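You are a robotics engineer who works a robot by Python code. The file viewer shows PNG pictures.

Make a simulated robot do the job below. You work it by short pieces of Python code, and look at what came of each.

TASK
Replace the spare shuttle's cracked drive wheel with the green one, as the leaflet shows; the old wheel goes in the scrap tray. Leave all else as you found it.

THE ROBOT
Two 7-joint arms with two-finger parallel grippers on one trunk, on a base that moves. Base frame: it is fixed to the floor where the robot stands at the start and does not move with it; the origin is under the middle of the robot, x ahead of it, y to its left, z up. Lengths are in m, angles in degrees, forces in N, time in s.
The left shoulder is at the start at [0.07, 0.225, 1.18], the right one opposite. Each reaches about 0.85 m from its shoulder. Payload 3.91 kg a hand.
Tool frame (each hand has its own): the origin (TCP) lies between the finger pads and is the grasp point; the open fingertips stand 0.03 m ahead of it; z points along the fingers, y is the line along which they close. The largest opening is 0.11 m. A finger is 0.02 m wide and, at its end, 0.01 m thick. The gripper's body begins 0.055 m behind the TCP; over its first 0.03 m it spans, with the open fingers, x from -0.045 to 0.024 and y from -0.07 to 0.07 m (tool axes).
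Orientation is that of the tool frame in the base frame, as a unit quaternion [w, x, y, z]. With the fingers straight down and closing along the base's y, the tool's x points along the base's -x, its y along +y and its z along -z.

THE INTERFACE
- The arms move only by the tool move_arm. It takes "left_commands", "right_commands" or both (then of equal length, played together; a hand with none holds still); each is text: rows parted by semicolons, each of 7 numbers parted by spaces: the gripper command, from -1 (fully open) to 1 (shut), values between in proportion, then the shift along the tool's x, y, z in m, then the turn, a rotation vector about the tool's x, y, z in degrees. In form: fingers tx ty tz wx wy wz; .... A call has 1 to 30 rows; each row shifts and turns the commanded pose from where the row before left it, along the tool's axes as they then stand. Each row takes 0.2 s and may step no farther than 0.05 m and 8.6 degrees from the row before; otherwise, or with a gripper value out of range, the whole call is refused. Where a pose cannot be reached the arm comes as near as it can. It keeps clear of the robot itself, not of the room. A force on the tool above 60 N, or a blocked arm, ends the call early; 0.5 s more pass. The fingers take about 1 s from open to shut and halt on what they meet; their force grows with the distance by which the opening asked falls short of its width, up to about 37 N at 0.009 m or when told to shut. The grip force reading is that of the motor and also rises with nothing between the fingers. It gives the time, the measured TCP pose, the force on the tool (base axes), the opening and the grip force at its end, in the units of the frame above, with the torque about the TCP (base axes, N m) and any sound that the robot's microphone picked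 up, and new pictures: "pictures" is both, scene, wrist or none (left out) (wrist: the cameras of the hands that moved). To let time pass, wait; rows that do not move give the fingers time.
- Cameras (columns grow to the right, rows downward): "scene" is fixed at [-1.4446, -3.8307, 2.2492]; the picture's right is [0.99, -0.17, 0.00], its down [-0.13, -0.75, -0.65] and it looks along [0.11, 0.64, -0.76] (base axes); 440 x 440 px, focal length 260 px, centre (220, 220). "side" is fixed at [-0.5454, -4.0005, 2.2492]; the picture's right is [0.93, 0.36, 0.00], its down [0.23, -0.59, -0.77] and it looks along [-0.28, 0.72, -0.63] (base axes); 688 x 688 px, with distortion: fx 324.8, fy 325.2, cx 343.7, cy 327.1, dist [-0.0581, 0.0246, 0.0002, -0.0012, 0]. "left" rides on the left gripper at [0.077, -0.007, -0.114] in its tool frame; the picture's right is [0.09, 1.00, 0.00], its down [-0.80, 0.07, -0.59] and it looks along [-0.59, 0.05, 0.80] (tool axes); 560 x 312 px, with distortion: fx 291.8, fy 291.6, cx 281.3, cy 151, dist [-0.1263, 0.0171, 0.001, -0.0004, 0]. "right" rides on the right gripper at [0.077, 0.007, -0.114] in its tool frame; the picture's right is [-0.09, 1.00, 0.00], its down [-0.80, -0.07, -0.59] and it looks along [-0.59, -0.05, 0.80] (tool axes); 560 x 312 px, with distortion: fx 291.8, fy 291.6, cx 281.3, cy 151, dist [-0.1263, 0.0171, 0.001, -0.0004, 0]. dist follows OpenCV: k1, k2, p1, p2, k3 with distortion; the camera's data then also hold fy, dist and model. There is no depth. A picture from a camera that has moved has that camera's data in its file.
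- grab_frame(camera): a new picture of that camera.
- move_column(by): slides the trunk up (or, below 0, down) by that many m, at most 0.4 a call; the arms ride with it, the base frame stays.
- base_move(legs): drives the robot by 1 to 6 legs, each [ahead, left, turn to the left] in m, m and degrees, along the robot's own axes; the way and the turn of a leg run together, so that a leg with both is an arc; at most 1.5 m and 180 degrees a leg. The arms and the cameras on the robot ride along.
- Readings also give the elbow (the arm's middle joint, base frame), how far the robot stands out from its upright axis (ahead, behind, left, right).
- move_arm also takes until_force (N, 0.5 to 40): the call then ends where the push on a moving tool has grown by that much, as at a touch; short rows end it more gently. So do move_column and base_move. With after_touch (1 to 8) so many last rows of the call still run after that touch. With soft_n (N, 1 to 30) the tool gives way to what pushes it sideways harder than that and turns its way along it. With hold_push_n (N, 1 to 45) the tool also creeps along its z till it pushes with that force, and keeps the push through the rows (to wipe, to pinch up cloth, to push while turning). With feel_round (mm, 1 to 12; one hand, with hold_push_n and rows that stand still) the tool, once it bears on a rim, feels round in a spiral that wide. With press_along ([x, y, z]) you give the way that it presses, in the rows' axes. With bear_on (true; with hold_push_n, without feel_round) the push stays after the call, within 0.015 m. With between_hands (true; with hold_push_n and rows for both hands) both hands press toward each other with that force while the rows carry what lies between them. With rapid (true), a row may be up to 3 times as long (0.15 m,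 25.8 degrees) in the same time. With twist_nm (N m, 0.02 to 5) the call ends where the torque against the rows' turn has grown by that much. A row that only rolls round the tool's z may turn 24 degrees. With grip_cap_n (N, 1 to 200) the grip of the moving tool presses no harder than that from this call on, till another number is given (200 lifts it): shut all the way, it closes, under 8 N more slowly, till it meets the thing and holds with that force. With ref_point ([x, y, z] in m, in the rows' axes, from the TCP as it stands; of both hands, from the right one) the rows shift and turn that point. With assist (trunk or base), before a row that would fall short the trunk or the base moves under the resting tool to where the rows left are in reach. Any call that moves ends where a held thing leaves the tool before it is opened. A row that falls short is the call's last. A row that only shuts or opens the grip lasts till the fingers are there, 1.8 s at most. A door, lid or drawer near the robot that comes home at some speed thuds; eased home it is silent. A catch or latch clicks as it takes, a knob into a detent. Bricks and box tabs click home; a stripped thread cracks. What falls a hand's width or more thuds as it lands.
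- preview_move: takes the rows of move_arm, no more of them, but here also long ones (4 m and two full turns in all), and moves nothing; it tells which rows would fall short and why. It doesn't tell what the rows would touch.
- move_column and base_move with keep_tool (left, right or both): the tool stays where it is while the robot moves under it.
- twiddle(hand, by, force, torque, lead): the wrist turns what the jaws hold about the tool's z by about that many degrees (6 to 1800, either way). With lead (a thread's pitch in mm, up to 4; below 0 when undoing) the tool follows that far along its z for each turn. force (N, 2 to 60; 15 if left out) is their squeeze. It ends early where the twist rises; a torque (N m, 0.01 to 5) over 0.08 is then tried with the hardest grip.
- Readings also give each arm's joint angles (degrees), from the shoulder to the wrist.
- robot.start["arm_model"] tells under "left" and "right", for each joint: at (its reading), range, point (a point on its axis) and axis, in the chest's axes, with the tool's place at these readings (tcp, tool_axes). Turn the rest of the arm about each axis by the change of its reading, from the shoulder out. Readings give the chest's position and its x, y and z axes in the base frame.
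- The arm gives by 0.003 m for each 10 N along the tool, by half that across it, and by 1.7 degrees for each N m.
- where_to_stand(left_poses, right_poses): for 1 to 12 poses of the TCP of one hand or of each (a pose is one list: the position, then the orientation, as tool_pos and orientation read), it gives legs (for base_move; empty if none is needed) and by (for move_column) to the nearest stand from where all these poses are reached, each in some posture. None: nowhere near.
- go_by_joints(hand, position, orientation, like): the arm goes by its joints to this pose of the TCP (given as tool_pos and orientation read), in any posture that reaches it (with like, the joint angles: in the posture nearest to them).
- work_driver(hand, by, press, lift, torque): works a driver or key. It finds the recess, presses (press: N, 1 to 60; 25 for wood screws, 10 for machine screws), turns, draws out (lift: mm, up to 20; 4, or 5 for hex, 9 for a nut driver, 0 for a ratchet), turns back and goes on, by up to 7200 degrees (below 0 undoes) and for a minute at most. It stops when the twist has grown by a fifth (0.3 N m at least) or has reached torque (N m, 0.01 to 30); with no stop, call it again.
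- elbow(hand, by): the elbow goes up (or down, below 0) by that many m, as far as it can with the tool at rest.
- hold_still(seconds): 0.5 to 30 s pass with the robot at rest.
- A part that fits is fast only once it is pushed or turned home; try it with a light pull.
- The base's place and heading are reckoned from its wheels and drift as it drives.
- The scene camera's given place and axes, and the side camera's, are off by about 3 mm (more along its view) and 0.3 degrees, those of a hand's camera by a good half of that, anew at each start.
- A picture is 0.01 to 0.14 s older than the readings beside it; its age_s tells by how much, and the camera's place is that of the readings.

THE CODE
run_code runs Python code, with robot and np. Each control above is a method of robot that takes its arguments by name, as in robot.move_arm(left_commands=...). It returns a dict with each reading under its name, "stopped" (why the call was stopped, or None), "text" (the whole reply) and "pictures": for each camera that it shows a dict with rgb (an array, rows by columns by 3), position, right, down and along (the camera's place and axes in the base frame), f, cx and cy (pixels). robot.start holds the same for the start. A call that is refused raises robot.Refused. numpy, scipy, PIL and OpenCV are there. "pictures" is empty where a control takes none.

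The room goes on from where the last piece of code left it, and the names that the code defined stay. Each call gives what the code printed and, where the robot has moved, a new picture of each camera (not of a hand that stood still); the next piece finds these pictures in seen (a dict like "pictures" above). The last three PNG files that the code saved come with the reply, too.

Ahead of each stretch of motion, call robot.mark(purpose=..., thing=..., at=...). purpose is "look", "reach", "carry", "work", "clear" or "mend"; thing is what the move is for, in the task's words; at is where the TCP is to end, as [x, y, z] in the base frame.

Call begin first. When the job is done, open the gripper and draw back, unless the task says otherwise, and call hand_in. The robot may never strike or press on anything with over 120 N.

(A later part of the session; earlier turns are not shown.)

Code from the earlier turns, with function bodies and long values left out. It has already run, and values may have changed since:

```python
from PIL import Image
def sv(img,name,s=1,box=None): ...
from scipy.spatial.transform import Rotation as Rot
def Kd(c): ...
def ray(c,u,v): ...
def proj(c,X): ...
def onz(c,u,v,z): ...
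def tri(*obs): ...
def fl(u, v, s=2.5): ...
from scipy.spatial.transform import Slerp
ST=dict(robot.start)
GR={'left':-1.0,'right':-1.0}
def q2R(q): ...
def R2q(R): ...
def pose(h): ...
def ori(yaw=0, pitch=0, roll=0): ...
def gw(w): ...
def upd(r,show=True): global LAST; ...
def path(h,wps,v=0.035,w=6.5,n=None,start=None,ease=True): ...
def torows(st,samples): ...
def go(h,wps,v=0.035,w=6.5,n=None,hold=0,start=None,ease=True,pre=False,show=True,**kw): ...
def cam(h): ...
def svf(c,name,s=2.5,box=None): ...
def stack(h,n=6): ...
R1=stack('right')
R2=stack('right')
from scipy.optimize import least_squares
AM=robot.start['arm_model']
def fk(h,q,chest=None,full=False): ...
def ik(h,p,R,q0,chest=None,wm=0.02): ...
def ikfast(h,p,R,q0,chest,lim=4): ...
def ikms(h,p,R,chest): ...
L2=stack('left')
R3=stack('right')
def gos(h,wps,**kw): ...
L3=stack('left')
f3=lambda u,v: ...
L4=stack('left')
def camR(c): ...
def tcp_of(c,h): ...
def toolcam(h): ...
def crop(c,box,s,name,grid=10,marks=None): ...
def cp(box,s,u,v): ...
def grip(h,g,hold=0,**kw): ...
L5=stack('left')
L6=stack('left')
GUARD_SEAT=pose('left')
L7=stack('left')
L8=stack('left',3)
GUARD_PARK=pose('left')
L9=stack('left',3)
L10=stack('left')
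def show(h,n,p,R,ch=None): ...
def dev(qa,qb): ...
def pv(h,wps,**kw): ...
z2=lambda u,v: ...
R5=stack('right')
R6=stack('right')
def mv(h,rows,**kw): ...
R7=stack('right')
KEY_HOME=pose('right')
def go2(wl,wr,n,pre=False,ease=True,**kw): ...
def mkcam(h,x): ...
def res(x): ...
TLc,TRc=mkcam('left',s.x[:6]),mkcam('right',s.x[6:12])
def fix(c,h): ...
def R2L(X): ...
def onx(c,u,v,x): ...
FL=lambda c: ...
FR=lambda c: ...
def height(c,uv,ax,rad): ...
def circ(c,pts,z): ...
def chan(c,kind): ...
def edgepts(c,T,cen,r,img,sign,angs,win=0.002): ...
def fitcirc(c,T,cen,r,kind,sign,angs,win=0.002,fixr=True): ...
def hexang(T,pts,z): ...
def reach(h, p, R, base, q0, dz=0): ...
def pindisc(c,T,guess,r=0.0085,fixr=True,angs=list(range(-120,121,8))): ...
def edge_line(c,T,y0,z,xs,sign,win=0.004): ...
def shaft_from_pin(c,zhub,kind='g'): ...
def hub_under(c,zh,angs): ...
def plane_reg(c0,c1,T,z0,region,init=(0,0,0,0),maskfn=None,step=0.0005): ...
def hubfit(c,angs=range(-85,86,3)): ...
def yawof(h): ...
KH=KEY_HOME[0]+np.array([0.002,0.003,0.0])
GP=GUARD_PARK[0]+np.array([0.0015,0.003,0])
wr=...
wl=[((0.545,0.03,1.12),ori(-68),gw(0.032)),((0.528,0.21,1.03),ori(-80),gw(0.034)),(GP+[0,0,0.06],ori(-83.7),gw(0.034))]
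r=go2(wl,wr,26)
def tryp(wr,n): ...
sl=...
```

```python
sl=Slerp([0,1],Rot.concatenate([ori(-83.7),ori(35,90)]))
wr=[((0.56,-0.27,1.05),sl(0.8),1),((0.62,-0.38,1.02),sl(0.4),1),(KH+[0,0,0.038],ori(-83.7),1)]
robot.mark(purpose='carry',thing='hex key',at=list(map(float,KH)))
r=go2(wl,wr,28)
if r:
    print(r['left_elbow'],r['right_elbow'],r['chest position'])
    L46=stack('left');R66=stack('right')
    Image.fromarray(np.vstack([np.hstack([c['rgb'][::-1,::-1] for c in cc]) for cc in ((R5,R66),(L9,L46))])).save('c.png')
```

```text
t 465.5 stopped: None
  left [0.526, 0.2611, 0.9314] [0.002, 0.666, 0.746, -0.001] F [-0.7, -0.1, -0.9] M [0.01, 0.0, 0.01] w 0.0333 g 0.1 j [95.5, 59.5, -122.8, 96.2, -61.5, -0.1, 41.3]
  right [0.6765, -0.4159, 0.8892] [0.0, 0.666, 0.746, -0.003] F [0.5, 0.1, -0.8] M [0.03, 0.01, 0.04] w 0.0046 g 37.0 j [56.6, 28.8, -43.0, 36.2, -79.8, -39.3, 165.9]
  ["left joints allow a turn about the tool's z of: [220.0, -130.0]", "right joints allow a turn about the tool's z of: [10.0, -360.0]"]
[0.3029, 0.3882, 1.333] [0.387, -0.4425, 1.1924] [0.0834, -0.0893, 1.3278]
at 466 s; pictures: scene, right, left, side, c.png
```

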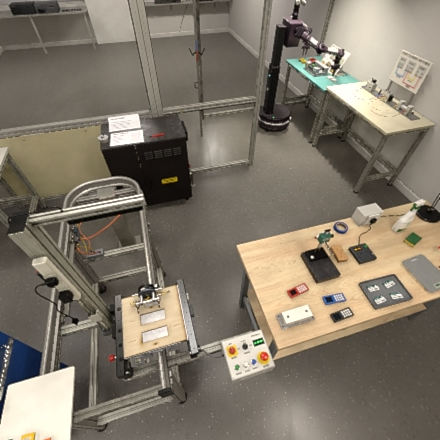

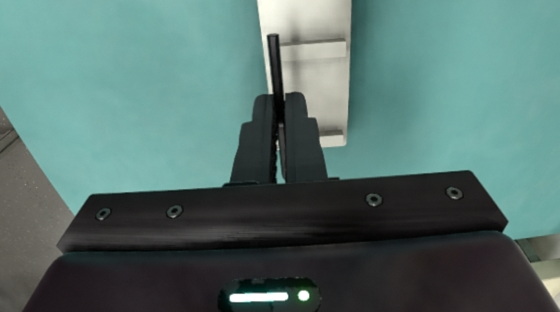

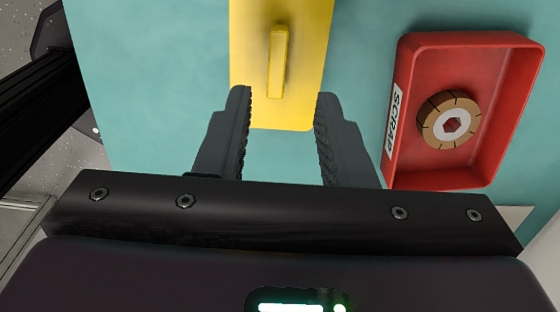

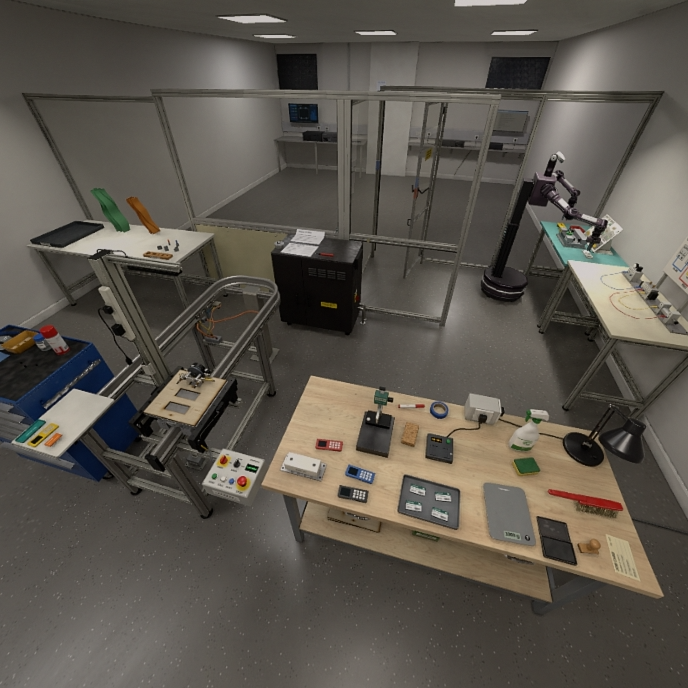

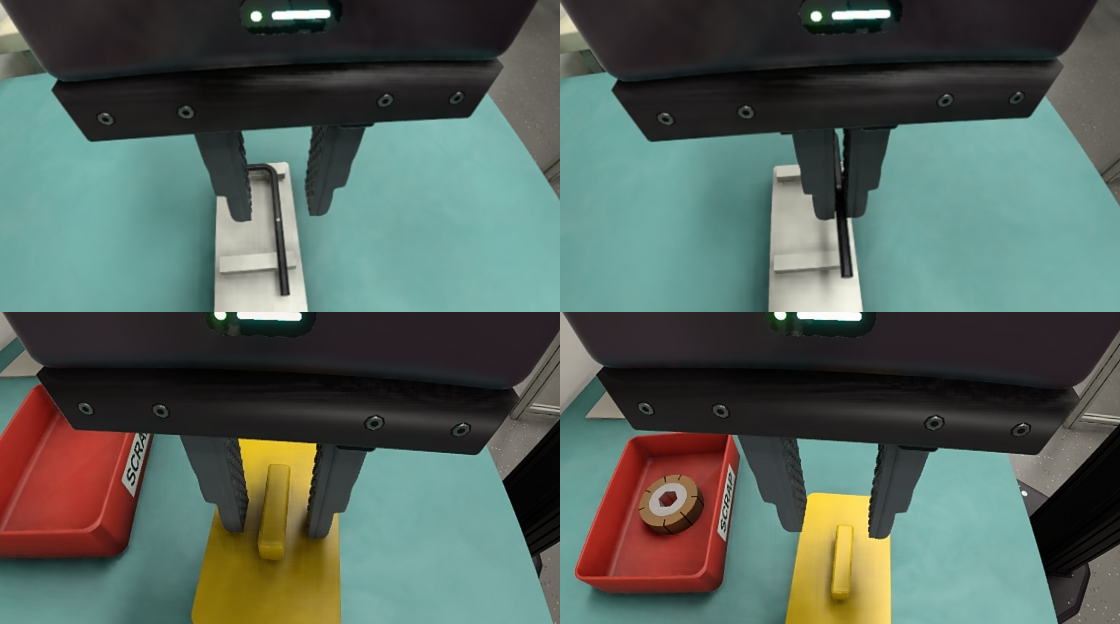

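```python
m=lambda X,Y:(Y>0.008)
print('rack vs R7',plane_reg(R7,R66,TRc,0.0255,(0.015,0.045,0.008,0.05),init=(0,-3,38,0),maskfn=m))
print('rack vs R6',plane_reg(R6,R66,TRc,0.0255,(0.015,0.045,0.008,0.05),init=(0,-3,38,0),maskfn=m))
Image.fromarray(np.hstack([np.array(crop(c,(190,125,325,312),4,None)) for c in (R7,R66)])).save('a.png')
Image.fromarray(np.hstack([np.array(crop(c,(225,135,345,312),4,None)) for c in (L6,L9,L46)])).save('b.png')
```

```text
rack vs R7 [-5.5722 -3.9436 61.6541  0.9814]
rack vs R6 [-2.6146 -3.7265 46.4676  0.635 ]
at 466 s; pictures: a.png, b.png
```

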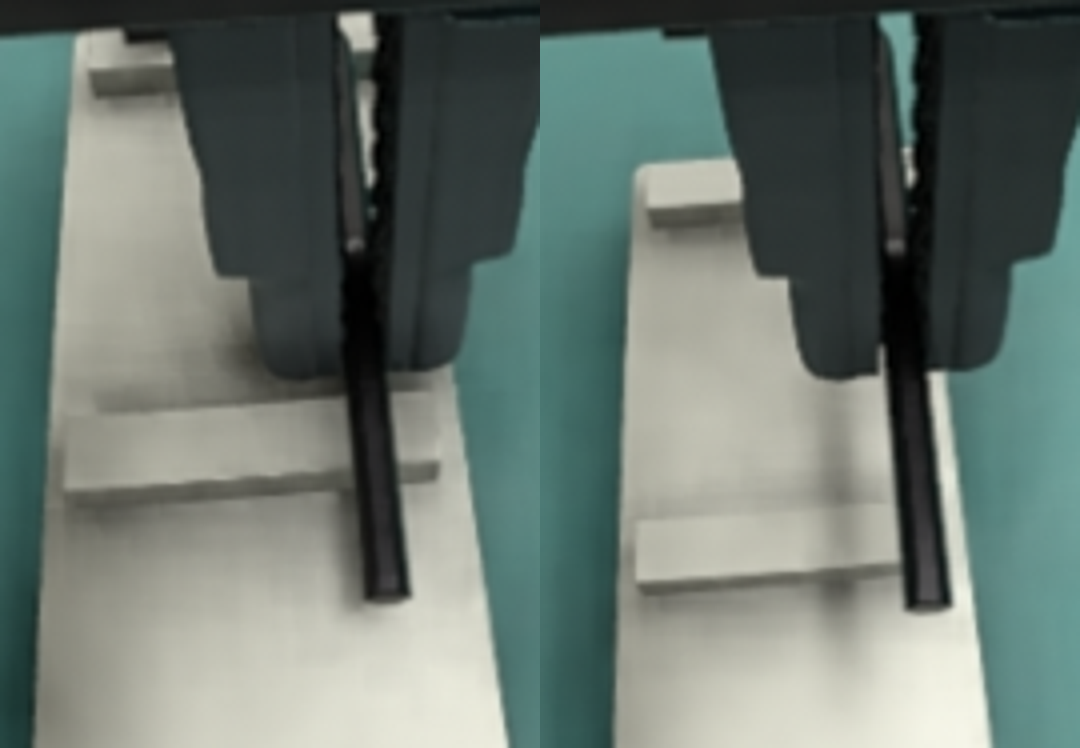

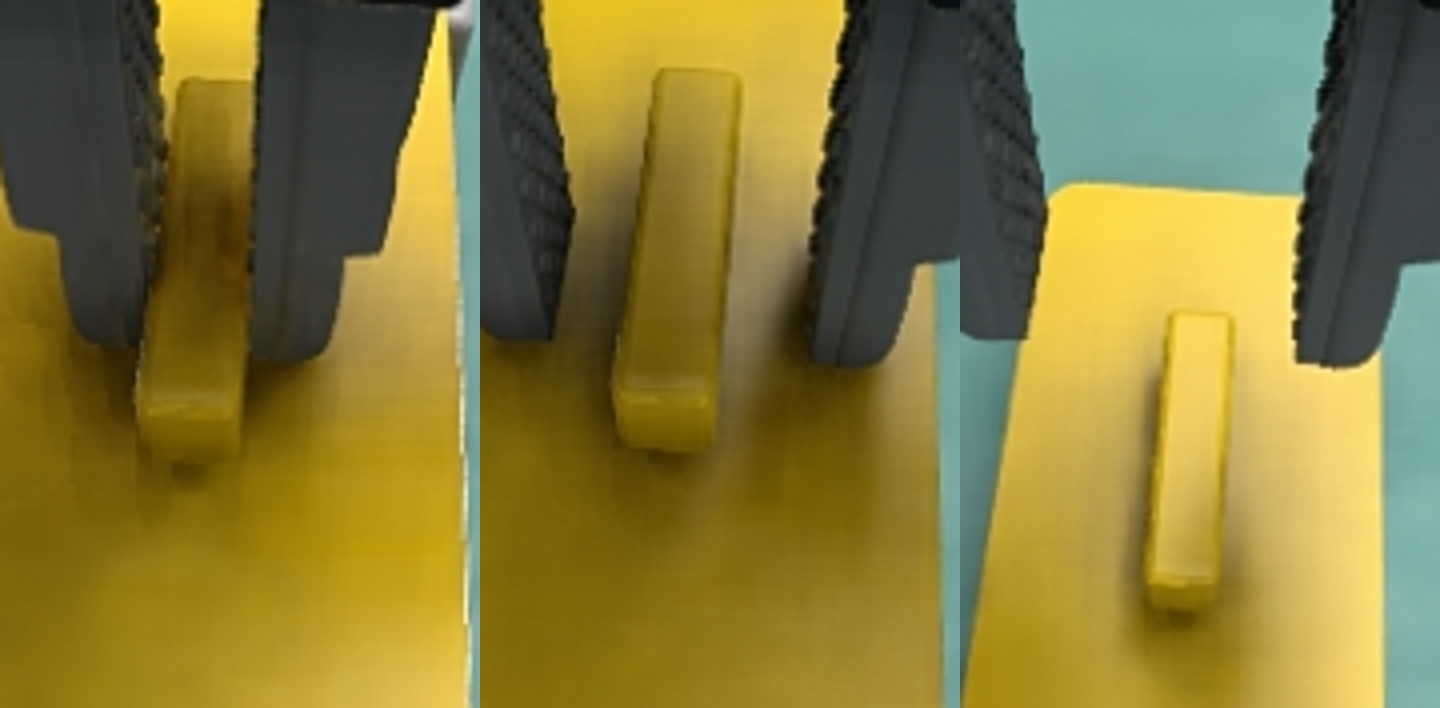

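```python
def off(T,box,s,A,B,z0,init):
    PA=np.array([onz(T,*cp(box,s,u,v),z0) for u,v in A]);uv=np.array([cp(box,s,u,v) for u,v in B])
    f=lambda x:(proj(T,Rot.from_euler('z',x[3],degrees=True).apply(PA)+x[:3]/1000)-uv).ravel()
    o=least_squares(f,init);return PA,o.x,o.fun
print(off(TRc,(190,125,325,312),4,[(65,492),(90,70)],[(97,583),(108,209)],0.0247,[0,0,38,0]))
print(off(TLc,(225,135,345,312),4,[(180,78),(257,81),(143,398),(240,402)],[(210,312),(274,314),(187,577),(258,580)],0.018,[0,0,60,0]))
print(off(TLc,(225,135,345,312),4,[(175,70),(261,73),(136,388),(234,392)],[(210,312),(274,314),(187,577),(258,580)],0.018,[0,0,60,0]))
```

```text
(array([[ 0.0253,  0.0382,  0.0247],
       [-0.0425,  0.038 ,  0.0247]]), array([ 0.3079,  3.4229, 38.6008, -0.4296]), array([-0.,  0., -0., -0.]))
(array([[-0.0261,  0.0061,  0.018 ],
       [-0.0264, -0.0047,  0.018 ],
       [ 0.0213,  0.0055,  0.018 ],
       [ 0.0209, -0.0058,  0.018 ]]), array([ 4.5953, -4.478 , 62.2065,  0.5199]), array([-0.5339,  0.2012,  0.5803, -0.0776, -0.0201,  0.0272, -0.0221,
       -0.1386]))
(array([[-0.0274,  0.0069,  0.018 ],
       [-0.0279, -0.0051,  0.018 ],
       [ 0.0202,  0.0065,  0.018 ],
       [ 0.0197, -0.005 ,  0.018 ]]), array([ 5.3231, -5.0304, 63.7351, -0.2675]), array([ 0.2977, -0.0027, -0.2945, -0.0918,  0.0699,  0.0003, -0.0724,
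        0.0849]))
at 466 s; pictures: none, as the robot has not moved
```

```python
pl,Rl=pose('left');pr,Rr=pose('right')
tl=pl+Rl.apply([0.0046,-0.0040,0.0612]);tr=pr+Rr.apply([0.0003,0.003,0.0335])
robot.mark(purpose='carry',thing='hex key',at=list(map(float,tr-[0,0,0.005])))
r=go2([(pl+Rl.apply([0.004,-0.0036,0.028]),Rl,gw(0.03)),(tl,Rl,gw(0.026))],[(pr+Rr.apply([0.0003,0.0026,0.018]),Rr,1),(tr,Rr,1)],8)
L47=stack('left');R67=stack('right')
Image.fromarray(np.hstack([np.array(crop(c,(190,125,325,312),4,None)) for c in (R7,R67)])).save('a.png')
Image.fromarray(np.hstack([np.array(crop(c,(225,135,345,312),4,None)) for c in (L6,L47)])).save('b.png')
```

```text
t 467.9 stopped: None
  left [0.5229, 0.2659, 0.868] [0.0, 0.666, 0.746, 0.0] F [-0.4, 0.4, 2.0] M [0.02, 0.0, -0.06] w 0.0255 g 0.3 j [86.7, 56.1, -123.7, 89.9, -53.3, -1.9, 39.0]
  right [0.6797, -0.4146, 0.8556] [0.0, 0.666, 0.746, -0.003] F [1.0, 0.1, -0.9] M [0.03, -0.01, -0.01] w 0.0046 g 36.6 j [56.7, 25.4, -44.6, 27.8, -72.4, -37.9, 158.6]
  ["left joints allow a turn about the tool's z of: [220.0, -140.0]", "right joints allow a turn about the tool's z of: [240.0, -360.0]"]
at 468 s; pictures: scene, right, left, side, a.png, b.png
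```

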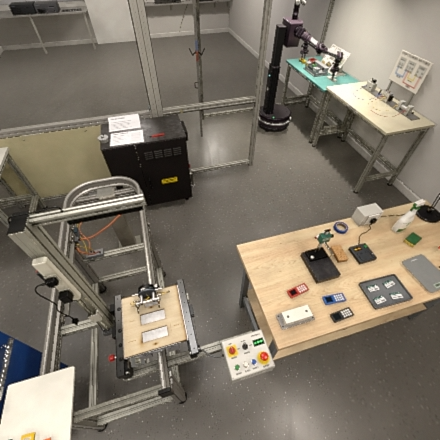

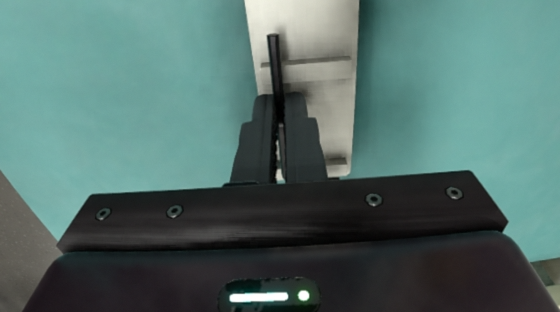

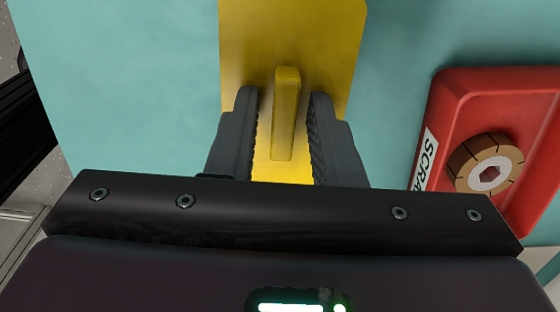

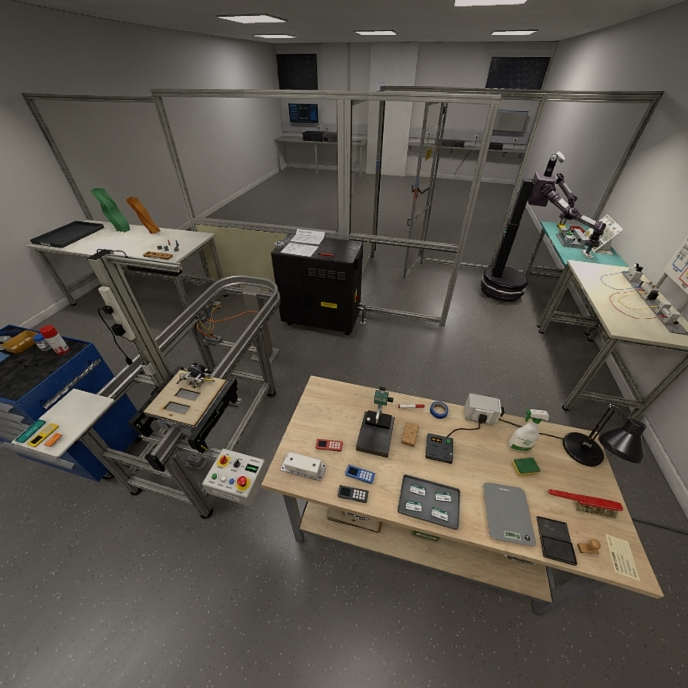

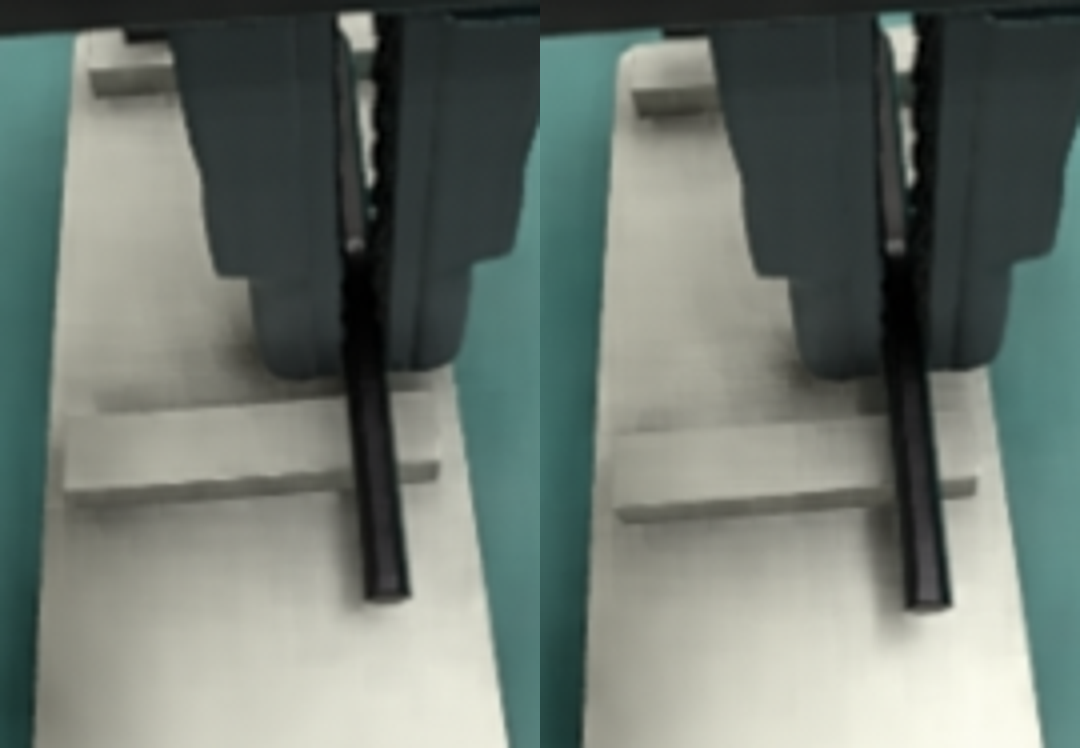

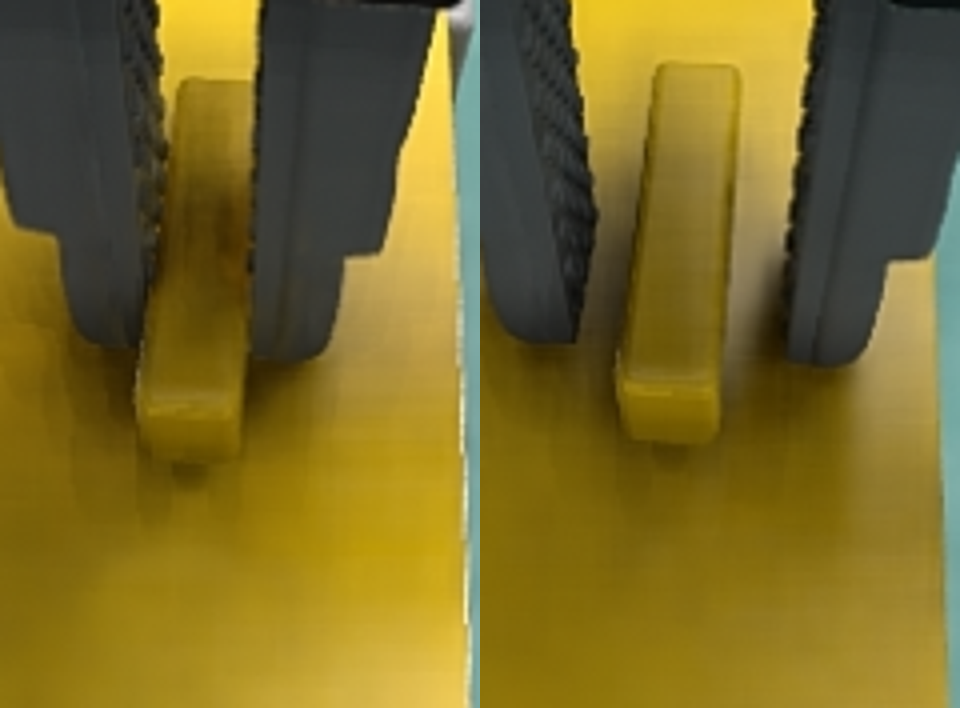

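```python
print(off(TRc,(190,125,325,312),4,[(65,492),(90,70),(438,460)],[(615-540,511),(634-540,93),(975-540,480)],0.0247,[0,0,5,0])[1:])
print(off(TLc,(225,135,345,312),4,[(180,78),(259,81),(143,398),(240,402)],[(177,63),(261,66),(143,377),(240,381)],0.018,[0,0,0,0])[1:])
r=mv('right',[(1,0,0.0001,0.0015)]*5,until_force=2.5)
R68=stack('right',3)
Image.fromarray(np.hstack([np.array(crop(c,(190,125,325,312),4,None)) for c in (R7,R68)])).save('a.png')
```

```text
(array([ 0.5959,  0.0547,  5.2312, -0.1199]), array([ 0.4217, -0.0077, -0.2034, -0.3189, -0.2568,  0.2591]))
(array([-2.4057,  0.2505, -0.4313, -0.0494]), array([-0.6973,  0.0872,  0.6842,  0.113 , -0.0779, -0.1036,  0.0877,
       -0.0658]))
t 469.7 stopped: None
  left [0.5229, 0.2659, 0.868] [0.0, 0.666, 0.746, 0.0] F [0.2, -0.4, 2.0] M [-0.04, -0.03, 0.0] w 0.0255 g 0.2 j [86.7, 56.1, -123.7, 89.8, -53.3, -1.9, 39.0]
  right [0.6798, -0.4143, 0.8479] [-0.001, 0.666, 0.746, -0.003] F [0.9, -0.4, 0.8] M [0.03, 0.0, 0.01] w 0.0046 g 36.9 j [56.8, 24.6, -44.8, 25.9, -70.9, -37.5, 157.0]
  ["right joints allow a turn about the tool's z of: [240.0, -360.0]"]
at 470 s; pictures: scene, right, side, a.png
```

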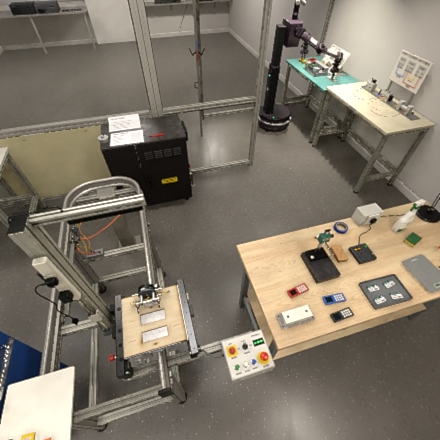

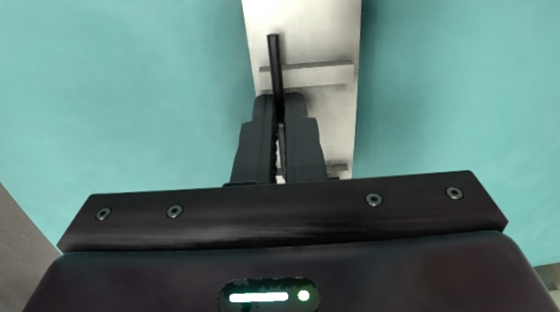

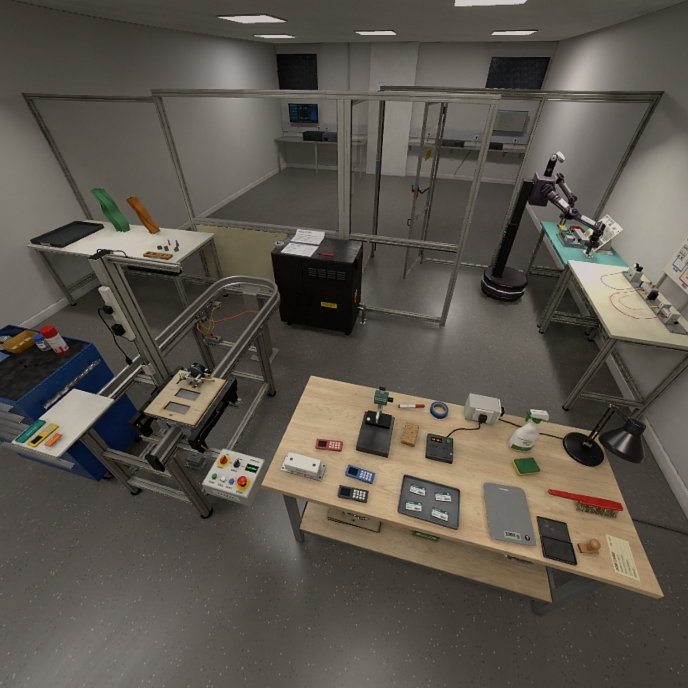

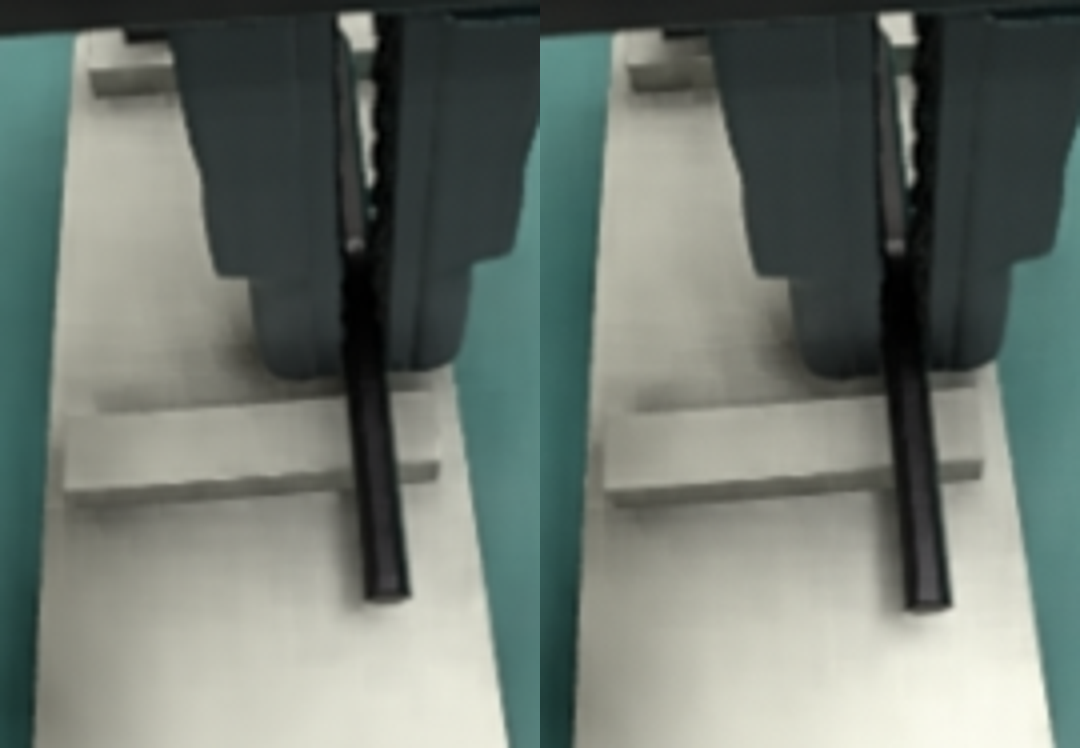

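```python
robot.mark(purpose='clear',thing='hex key',at=[0.6798,-0.4143,0.895])
g=gw(0.018)
lrows=[(GR['left'],0,0,0)]*0
r=grip('right',g,pictures='none')
gl=GR['left']
r=robot.move_arm(right_commands=';'.join('%.4f 0 0 %.4f 0 0 0'%(g,-d) for d in (0.005,0.011,0.015,0.014)),
                 left_commands=';'.join('%.4f -0.0006 0.00005 -0.0003 0 0 0'%gl for d in range(4)),pictures='wrist');upd(r)
L48=stack('left');R69=stack('right')
Image.fromarray(np.hstack([np.array(crop(c,(190,125,345,312),4,None)) for c in (R5,R69)])).save('a.png')
Image.fromarray(np.hstack([np.array(crop(c,(225,135,345,312),4,None)) for c in (L6,L48)])).save('b.png')
Image.fromarray(np.vstack([np.hstack([c['rgb'][::-1,::-1] for c in cc]) for cc in ((R1,R2),(R3,L2),(L3,L4))])).save('c.png')
for c,h in ((R1,'right'),(R2,'right'),(R3,'right'),(L2,'left'),(L3,'left'),(L4,'left')): 
    p,R=tcp_of(c,h);print(p,R.as_matrix()[:,2],R.as_matrix()[:,0])
```

```text
t 470.7 stopped: None
  left [0.5229, 0.2659, 0.868] [0.0, 0.666, 0.746, 0.0] F [-0.1, 0.9, 2.5] M [-0.01, -0.02, 0.0] w 0.0255 g 0.4 j [86.7, 56.1, -123.7, 89.9, -53.3, -1.9, 39.0]
  right [0.6788, -0.4153, 0.8488] [0.003, 0.666, 0.746, 0.0] F [-0.5, 0.2, 0.4] M [0.01, 0.01, -0.02] w 0.0185 g 0.2 j [55.9, 25.4, -44.7, 27.9, -70.9, -37.5, 157.9]
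  ["right joints allow a turn about the tool's z of: [240.0, -360.0]"]
t 472.1 stopped: None
  left [0.5239, 0.265, 0.8695] [-0.001, 0.666, 0.746, -0.001] F [0.2, -0.3, -0.2] M [-0.03, -0.02, 0.03] w 0.0254 g 0.1 j [86.6, 55.9, -123.6, 89.8, -53.5, -1.9, 39.2]
  right [0.6791, -0.4149, 0.8947] [0.003, 0.666, 0.746, -0.001] F [0.1, 0.4, -0.4] M [0.0, 0.03, -0.01] w 0.0185 g 0.0 j [56.4, 29.0, -42.0, 37.1, -80.2, -40.1, 166.4]
  ["left joints allow a turn about the tool's z of: [220.0, -140.0]", "right joints allow a turn about the tool's z of: [10.0, -360.0]"]
[ 0.5736 -0.1115  1.1281] [ 0.5309  0.0487 -0.846 ] [-0.8428 -0.0738 -0.5331]
[ 0.6114 -0.3799  1.0309] [ 0.0514 -0.0005 -0.9987] [-0.9972 -0.0545 -0.0513]
[ 0.693  -0.4718  1.1798] [ 0.0472  0.0029 -0.9989] [-0.9975 -0.052  -0.0473]
[0.6322 0.047  1.2065] [-0.0005  0.0066 -1.    ] [-1.     -0.0015  0.0005]
[ 0.5009 -0.0965  1.0296] [ 0.0045 -0.0009 -1.    ] [-0.82    0.5724 -0.0042]
[ 0.519  -0.1133  0.988 ] [ 0.0025  0.0076 -1.    ] [-0.1128  0.9936  0.0072]
at 472 s; pictures: scene, right, side, a.png, b.png, c.png
```

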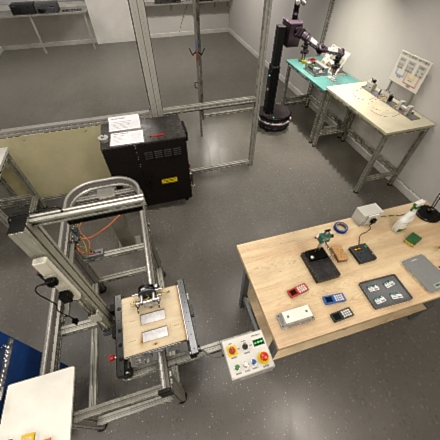

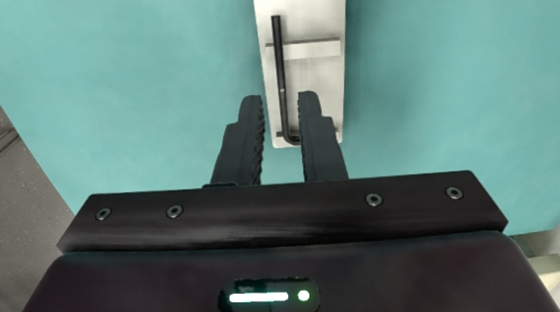

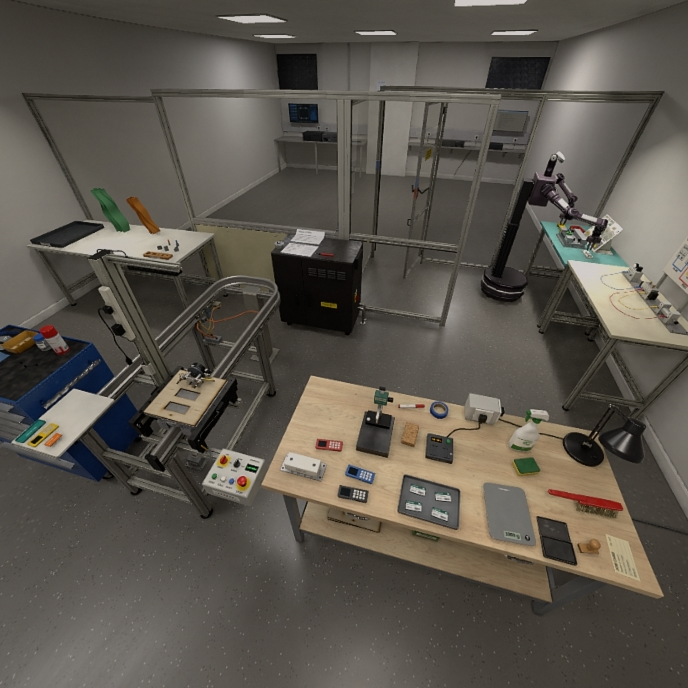

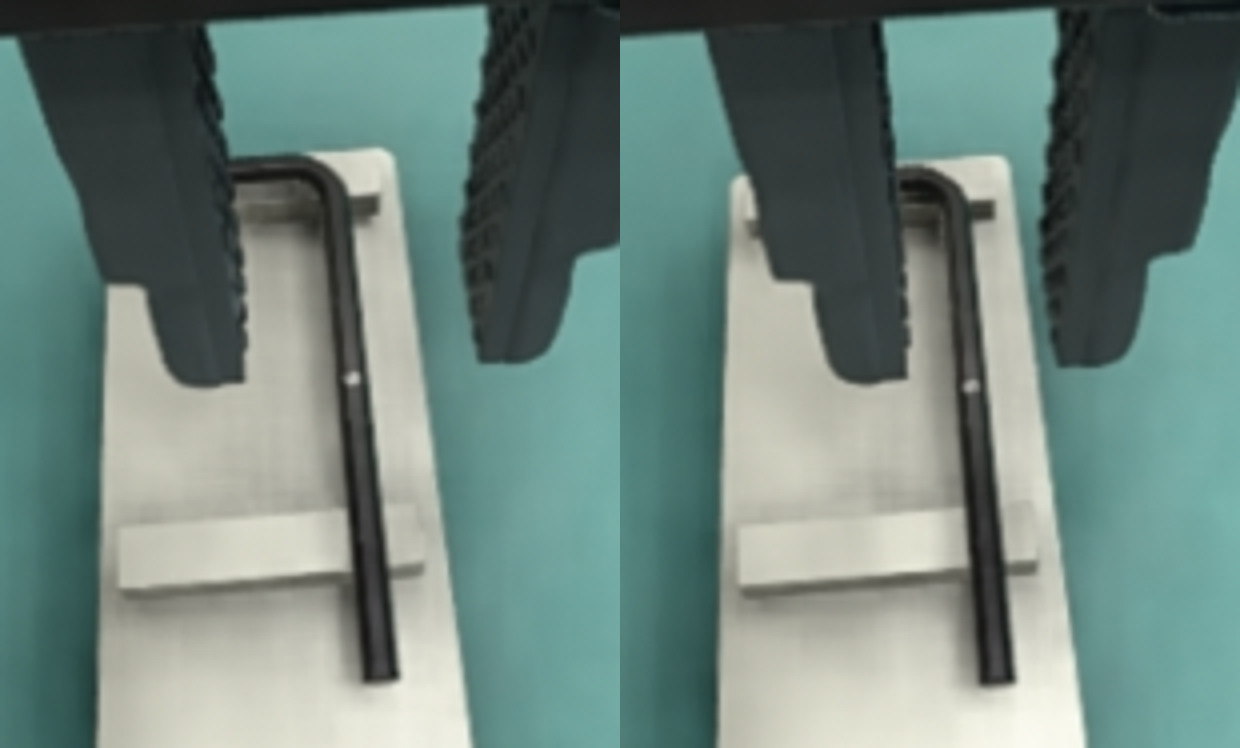

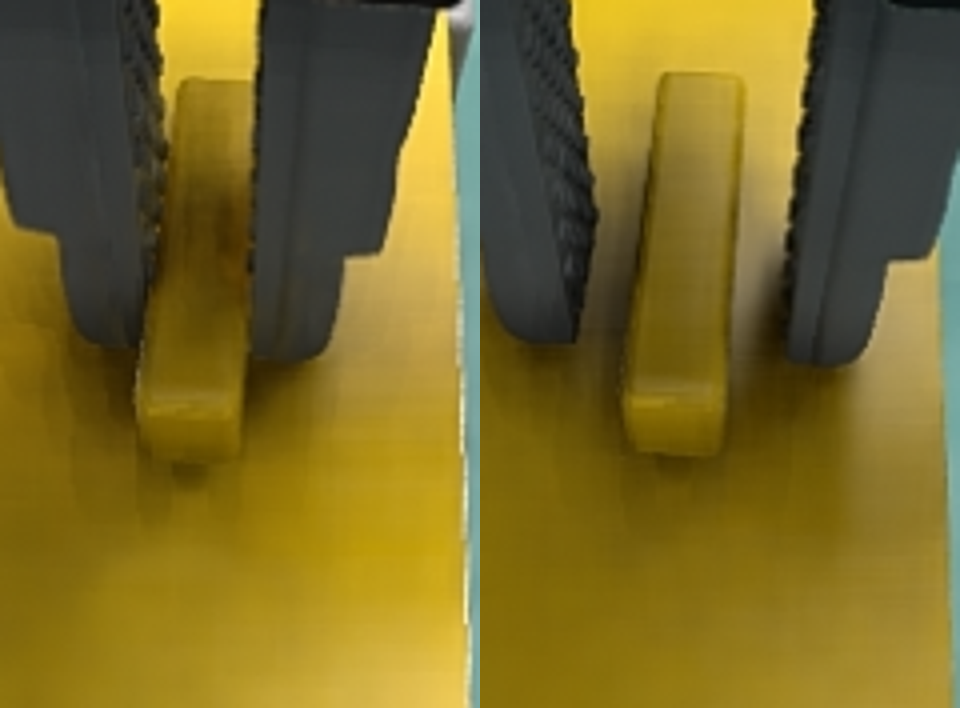

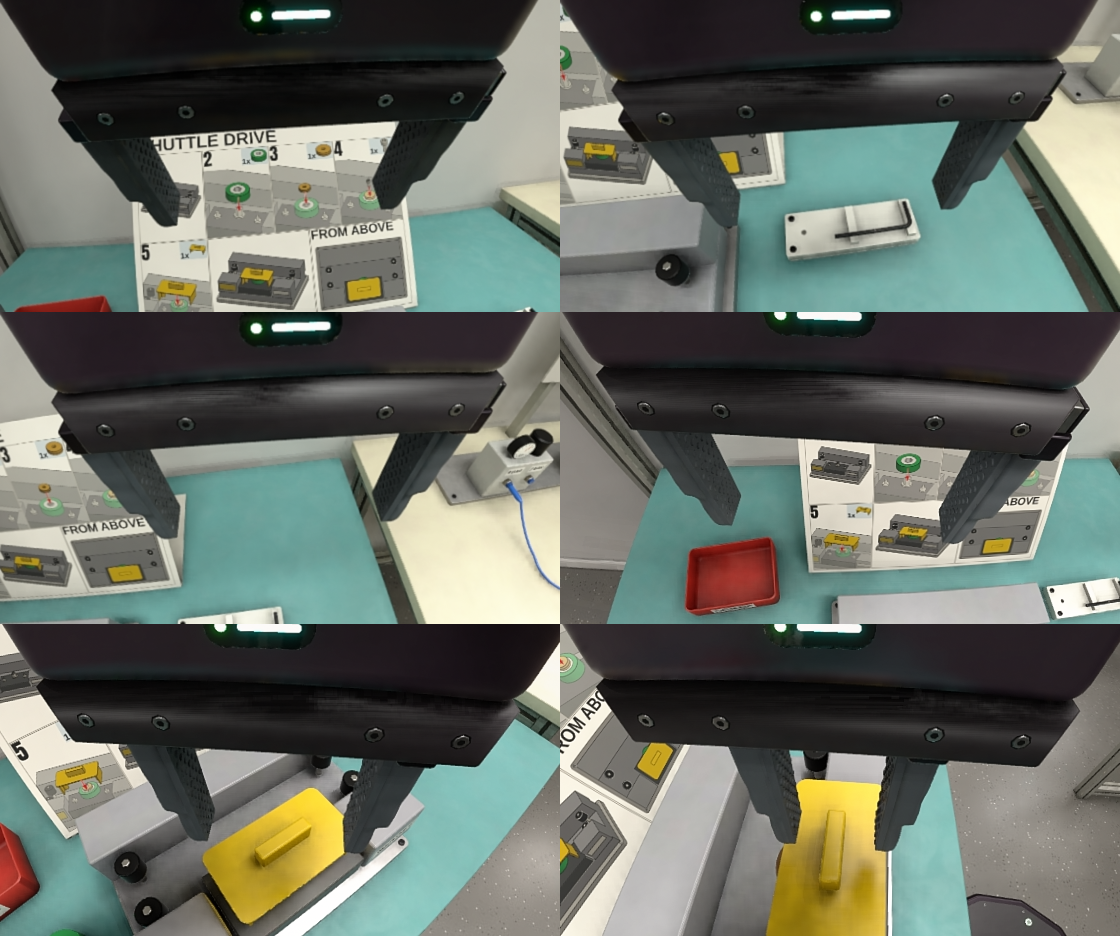

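```python
robot.mark(purpose='reach',thing='yellow guard',at=[0.5239,0.265,0.8695])
r=grip('left',1,pictures='none')
L49=stack('left',3)
assert 0.008<r['left_gripper_width']<0.014
GS=GUARD_SEAT[0]+np.array([0.001,0.003,0])
Rg=ori(-83.7)
wl=[((0.524,0.258,0.93),Rg,1),((0.523,0.14,1.008),Rg,1),((0.523,-0.06,1.015),Rg,1),(GS+[0,0,0.032],Rg,1)]
wr=[((0.655,-0.412,0.965),ori(-66,0),gw(0.03)),((0.52,-0.35,1.02),ori(-8,22),gw(0.05)),((0.405,-0.228,0.99),ori(35,45),gw(0.08))]
robot.mark(purpose='carry',thing='yellow guard',at=list(map(float,GS)))
r=go2(wl,wr,26)
if r:
    L50=stack('left');R70=stack('right')
    Image.fromarray(np.vstack([np.hstack([c['rgb'][::-1,::-1] for c in cc]) for cc in ((L6,L49),(L7,L50))])).save('c.png')
    svf(R70,'b.png',2.5)
```

```text
t 473.1 stopped: None
  left [0.5239, 0.265, 0.8698] [0.001, 0.666, 0.746, 0.0] F [0.0, -0.5, 0.6] M [0.03, 0.07, 0.01] w 0.0108 g 37.3 j [86.7, 56.1, -123.5, 90.0, -53.3, -2.0, 39.1]
  right [0.679, -0.4147, 0.8946] [0.003, 0.666, 0.746, 0.0] F [-0.9, -0.5, -0.1] M [-0.02, 0.01, -0.02] w 0.0185 g 0.1 j [56.5, 28.9, -42.0, 37.0, -80.2, -40.1, 166.3]
  ["left joints allow a turn about the tool's z of: [220.0, -140.0]"]
not moved: right hand would fall short: row 3 (row 3: joint 5, 7 at its end (1 is at the shoulder); short by 0.011 m and 2.0 degrees; another posture of the arm reaches the last pose; with assist the robot looks for a place from which the rows are in reach) 6.010510211288223 0.02423779074090706
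at 473 s; pictures: scene, left, side
```

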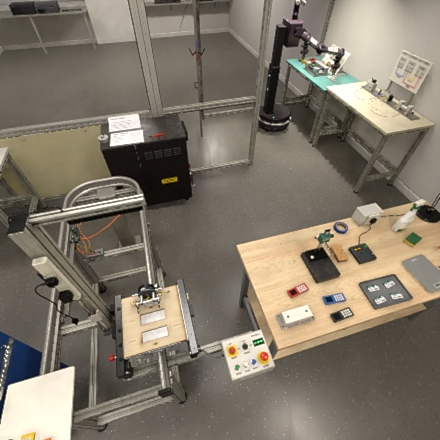

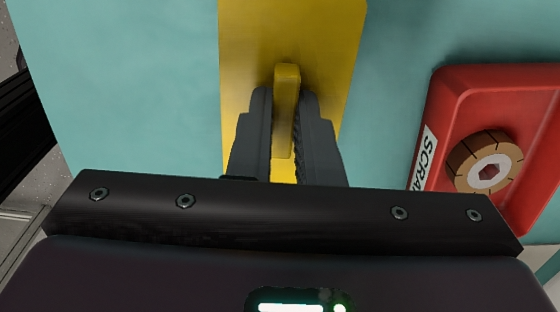

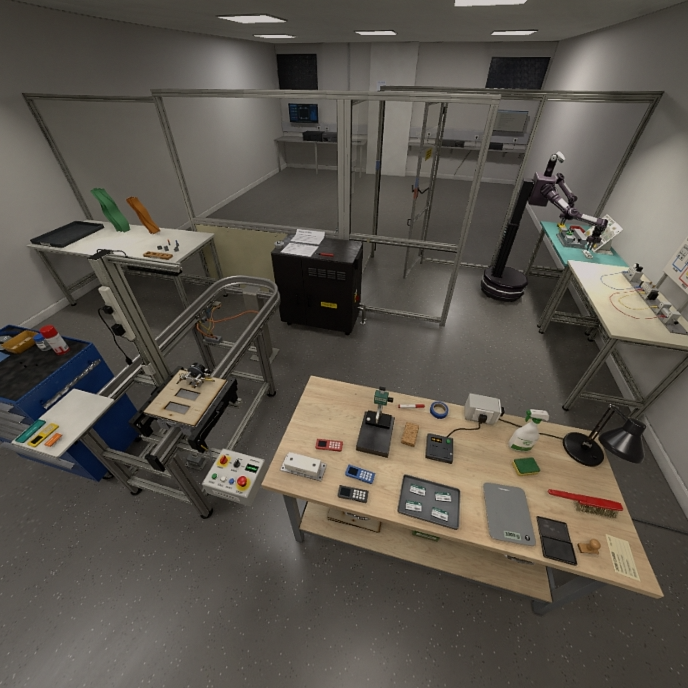

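```python
done=False
for wr in ([((0.65,-0.405,0.96),ori(-55,14),gw(0.03)),((0.52,-0.35,1.02),ori(-5,32),gw(0.05)),((0.405,-0.228,0.99),ori(35,45),gw(0.08))],
           [((0.63,-0.39,0.995),sl(0.35),gw(0.03)),((0.52,-0.33,1.02),ori(0,45),gw(0.05)),((0.405,-0.228,0.99),ori(35,45),gw(0.08))]):
    r=go2(wl,wr,26)
    if r: break
if r:
    L50=stack('left');R70=stack('right')
    Image.fromarray(np.vstack([np.hstack([c['rgb'][::-1,::-1] for c in cc]) for cc in ((L6,L49),(L7,L50))])).save('c.png')
    svf(R70,'b.png',2.5)
```

```text
t 478.9 stopped: None
  left [0.5195, -0.0952, 0.9988] [0.002, 0.667, 0.745, 0.001] F [0.9, -0.9, -1.5] M [0.0, -0.03, 0.0] w 0.0108 g 36.9 j [96.7, 8.9, -109.8, 92.1, -70.8, 5.6, 88.3]
  right [0.4334, -0.2576, 0.9976] [0.351, -0.215, 0.907, 0.09] F [-0.1, 0.1, -0.3] M [0.02, 0.0, 0.0] w 0.0752 g 0.1 j [41.9, 86.2, -89.6, 143.6, -3.7, -39.7, 73.9]
  ['right hand out of reach, approached as far as the arm can: row 24 (row 24: joint 4 at its end (1 is at the shoulder); short by 0.01 m and 2.0 degrees)', "left joints allow a turn about the tool's z of: [280.0, -90.0]", "right joints allow a turn about the tool's z of: [90.0, -240.0]"]
at 479 s; pictures: scene, right, left, side, c.png, b.png
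```

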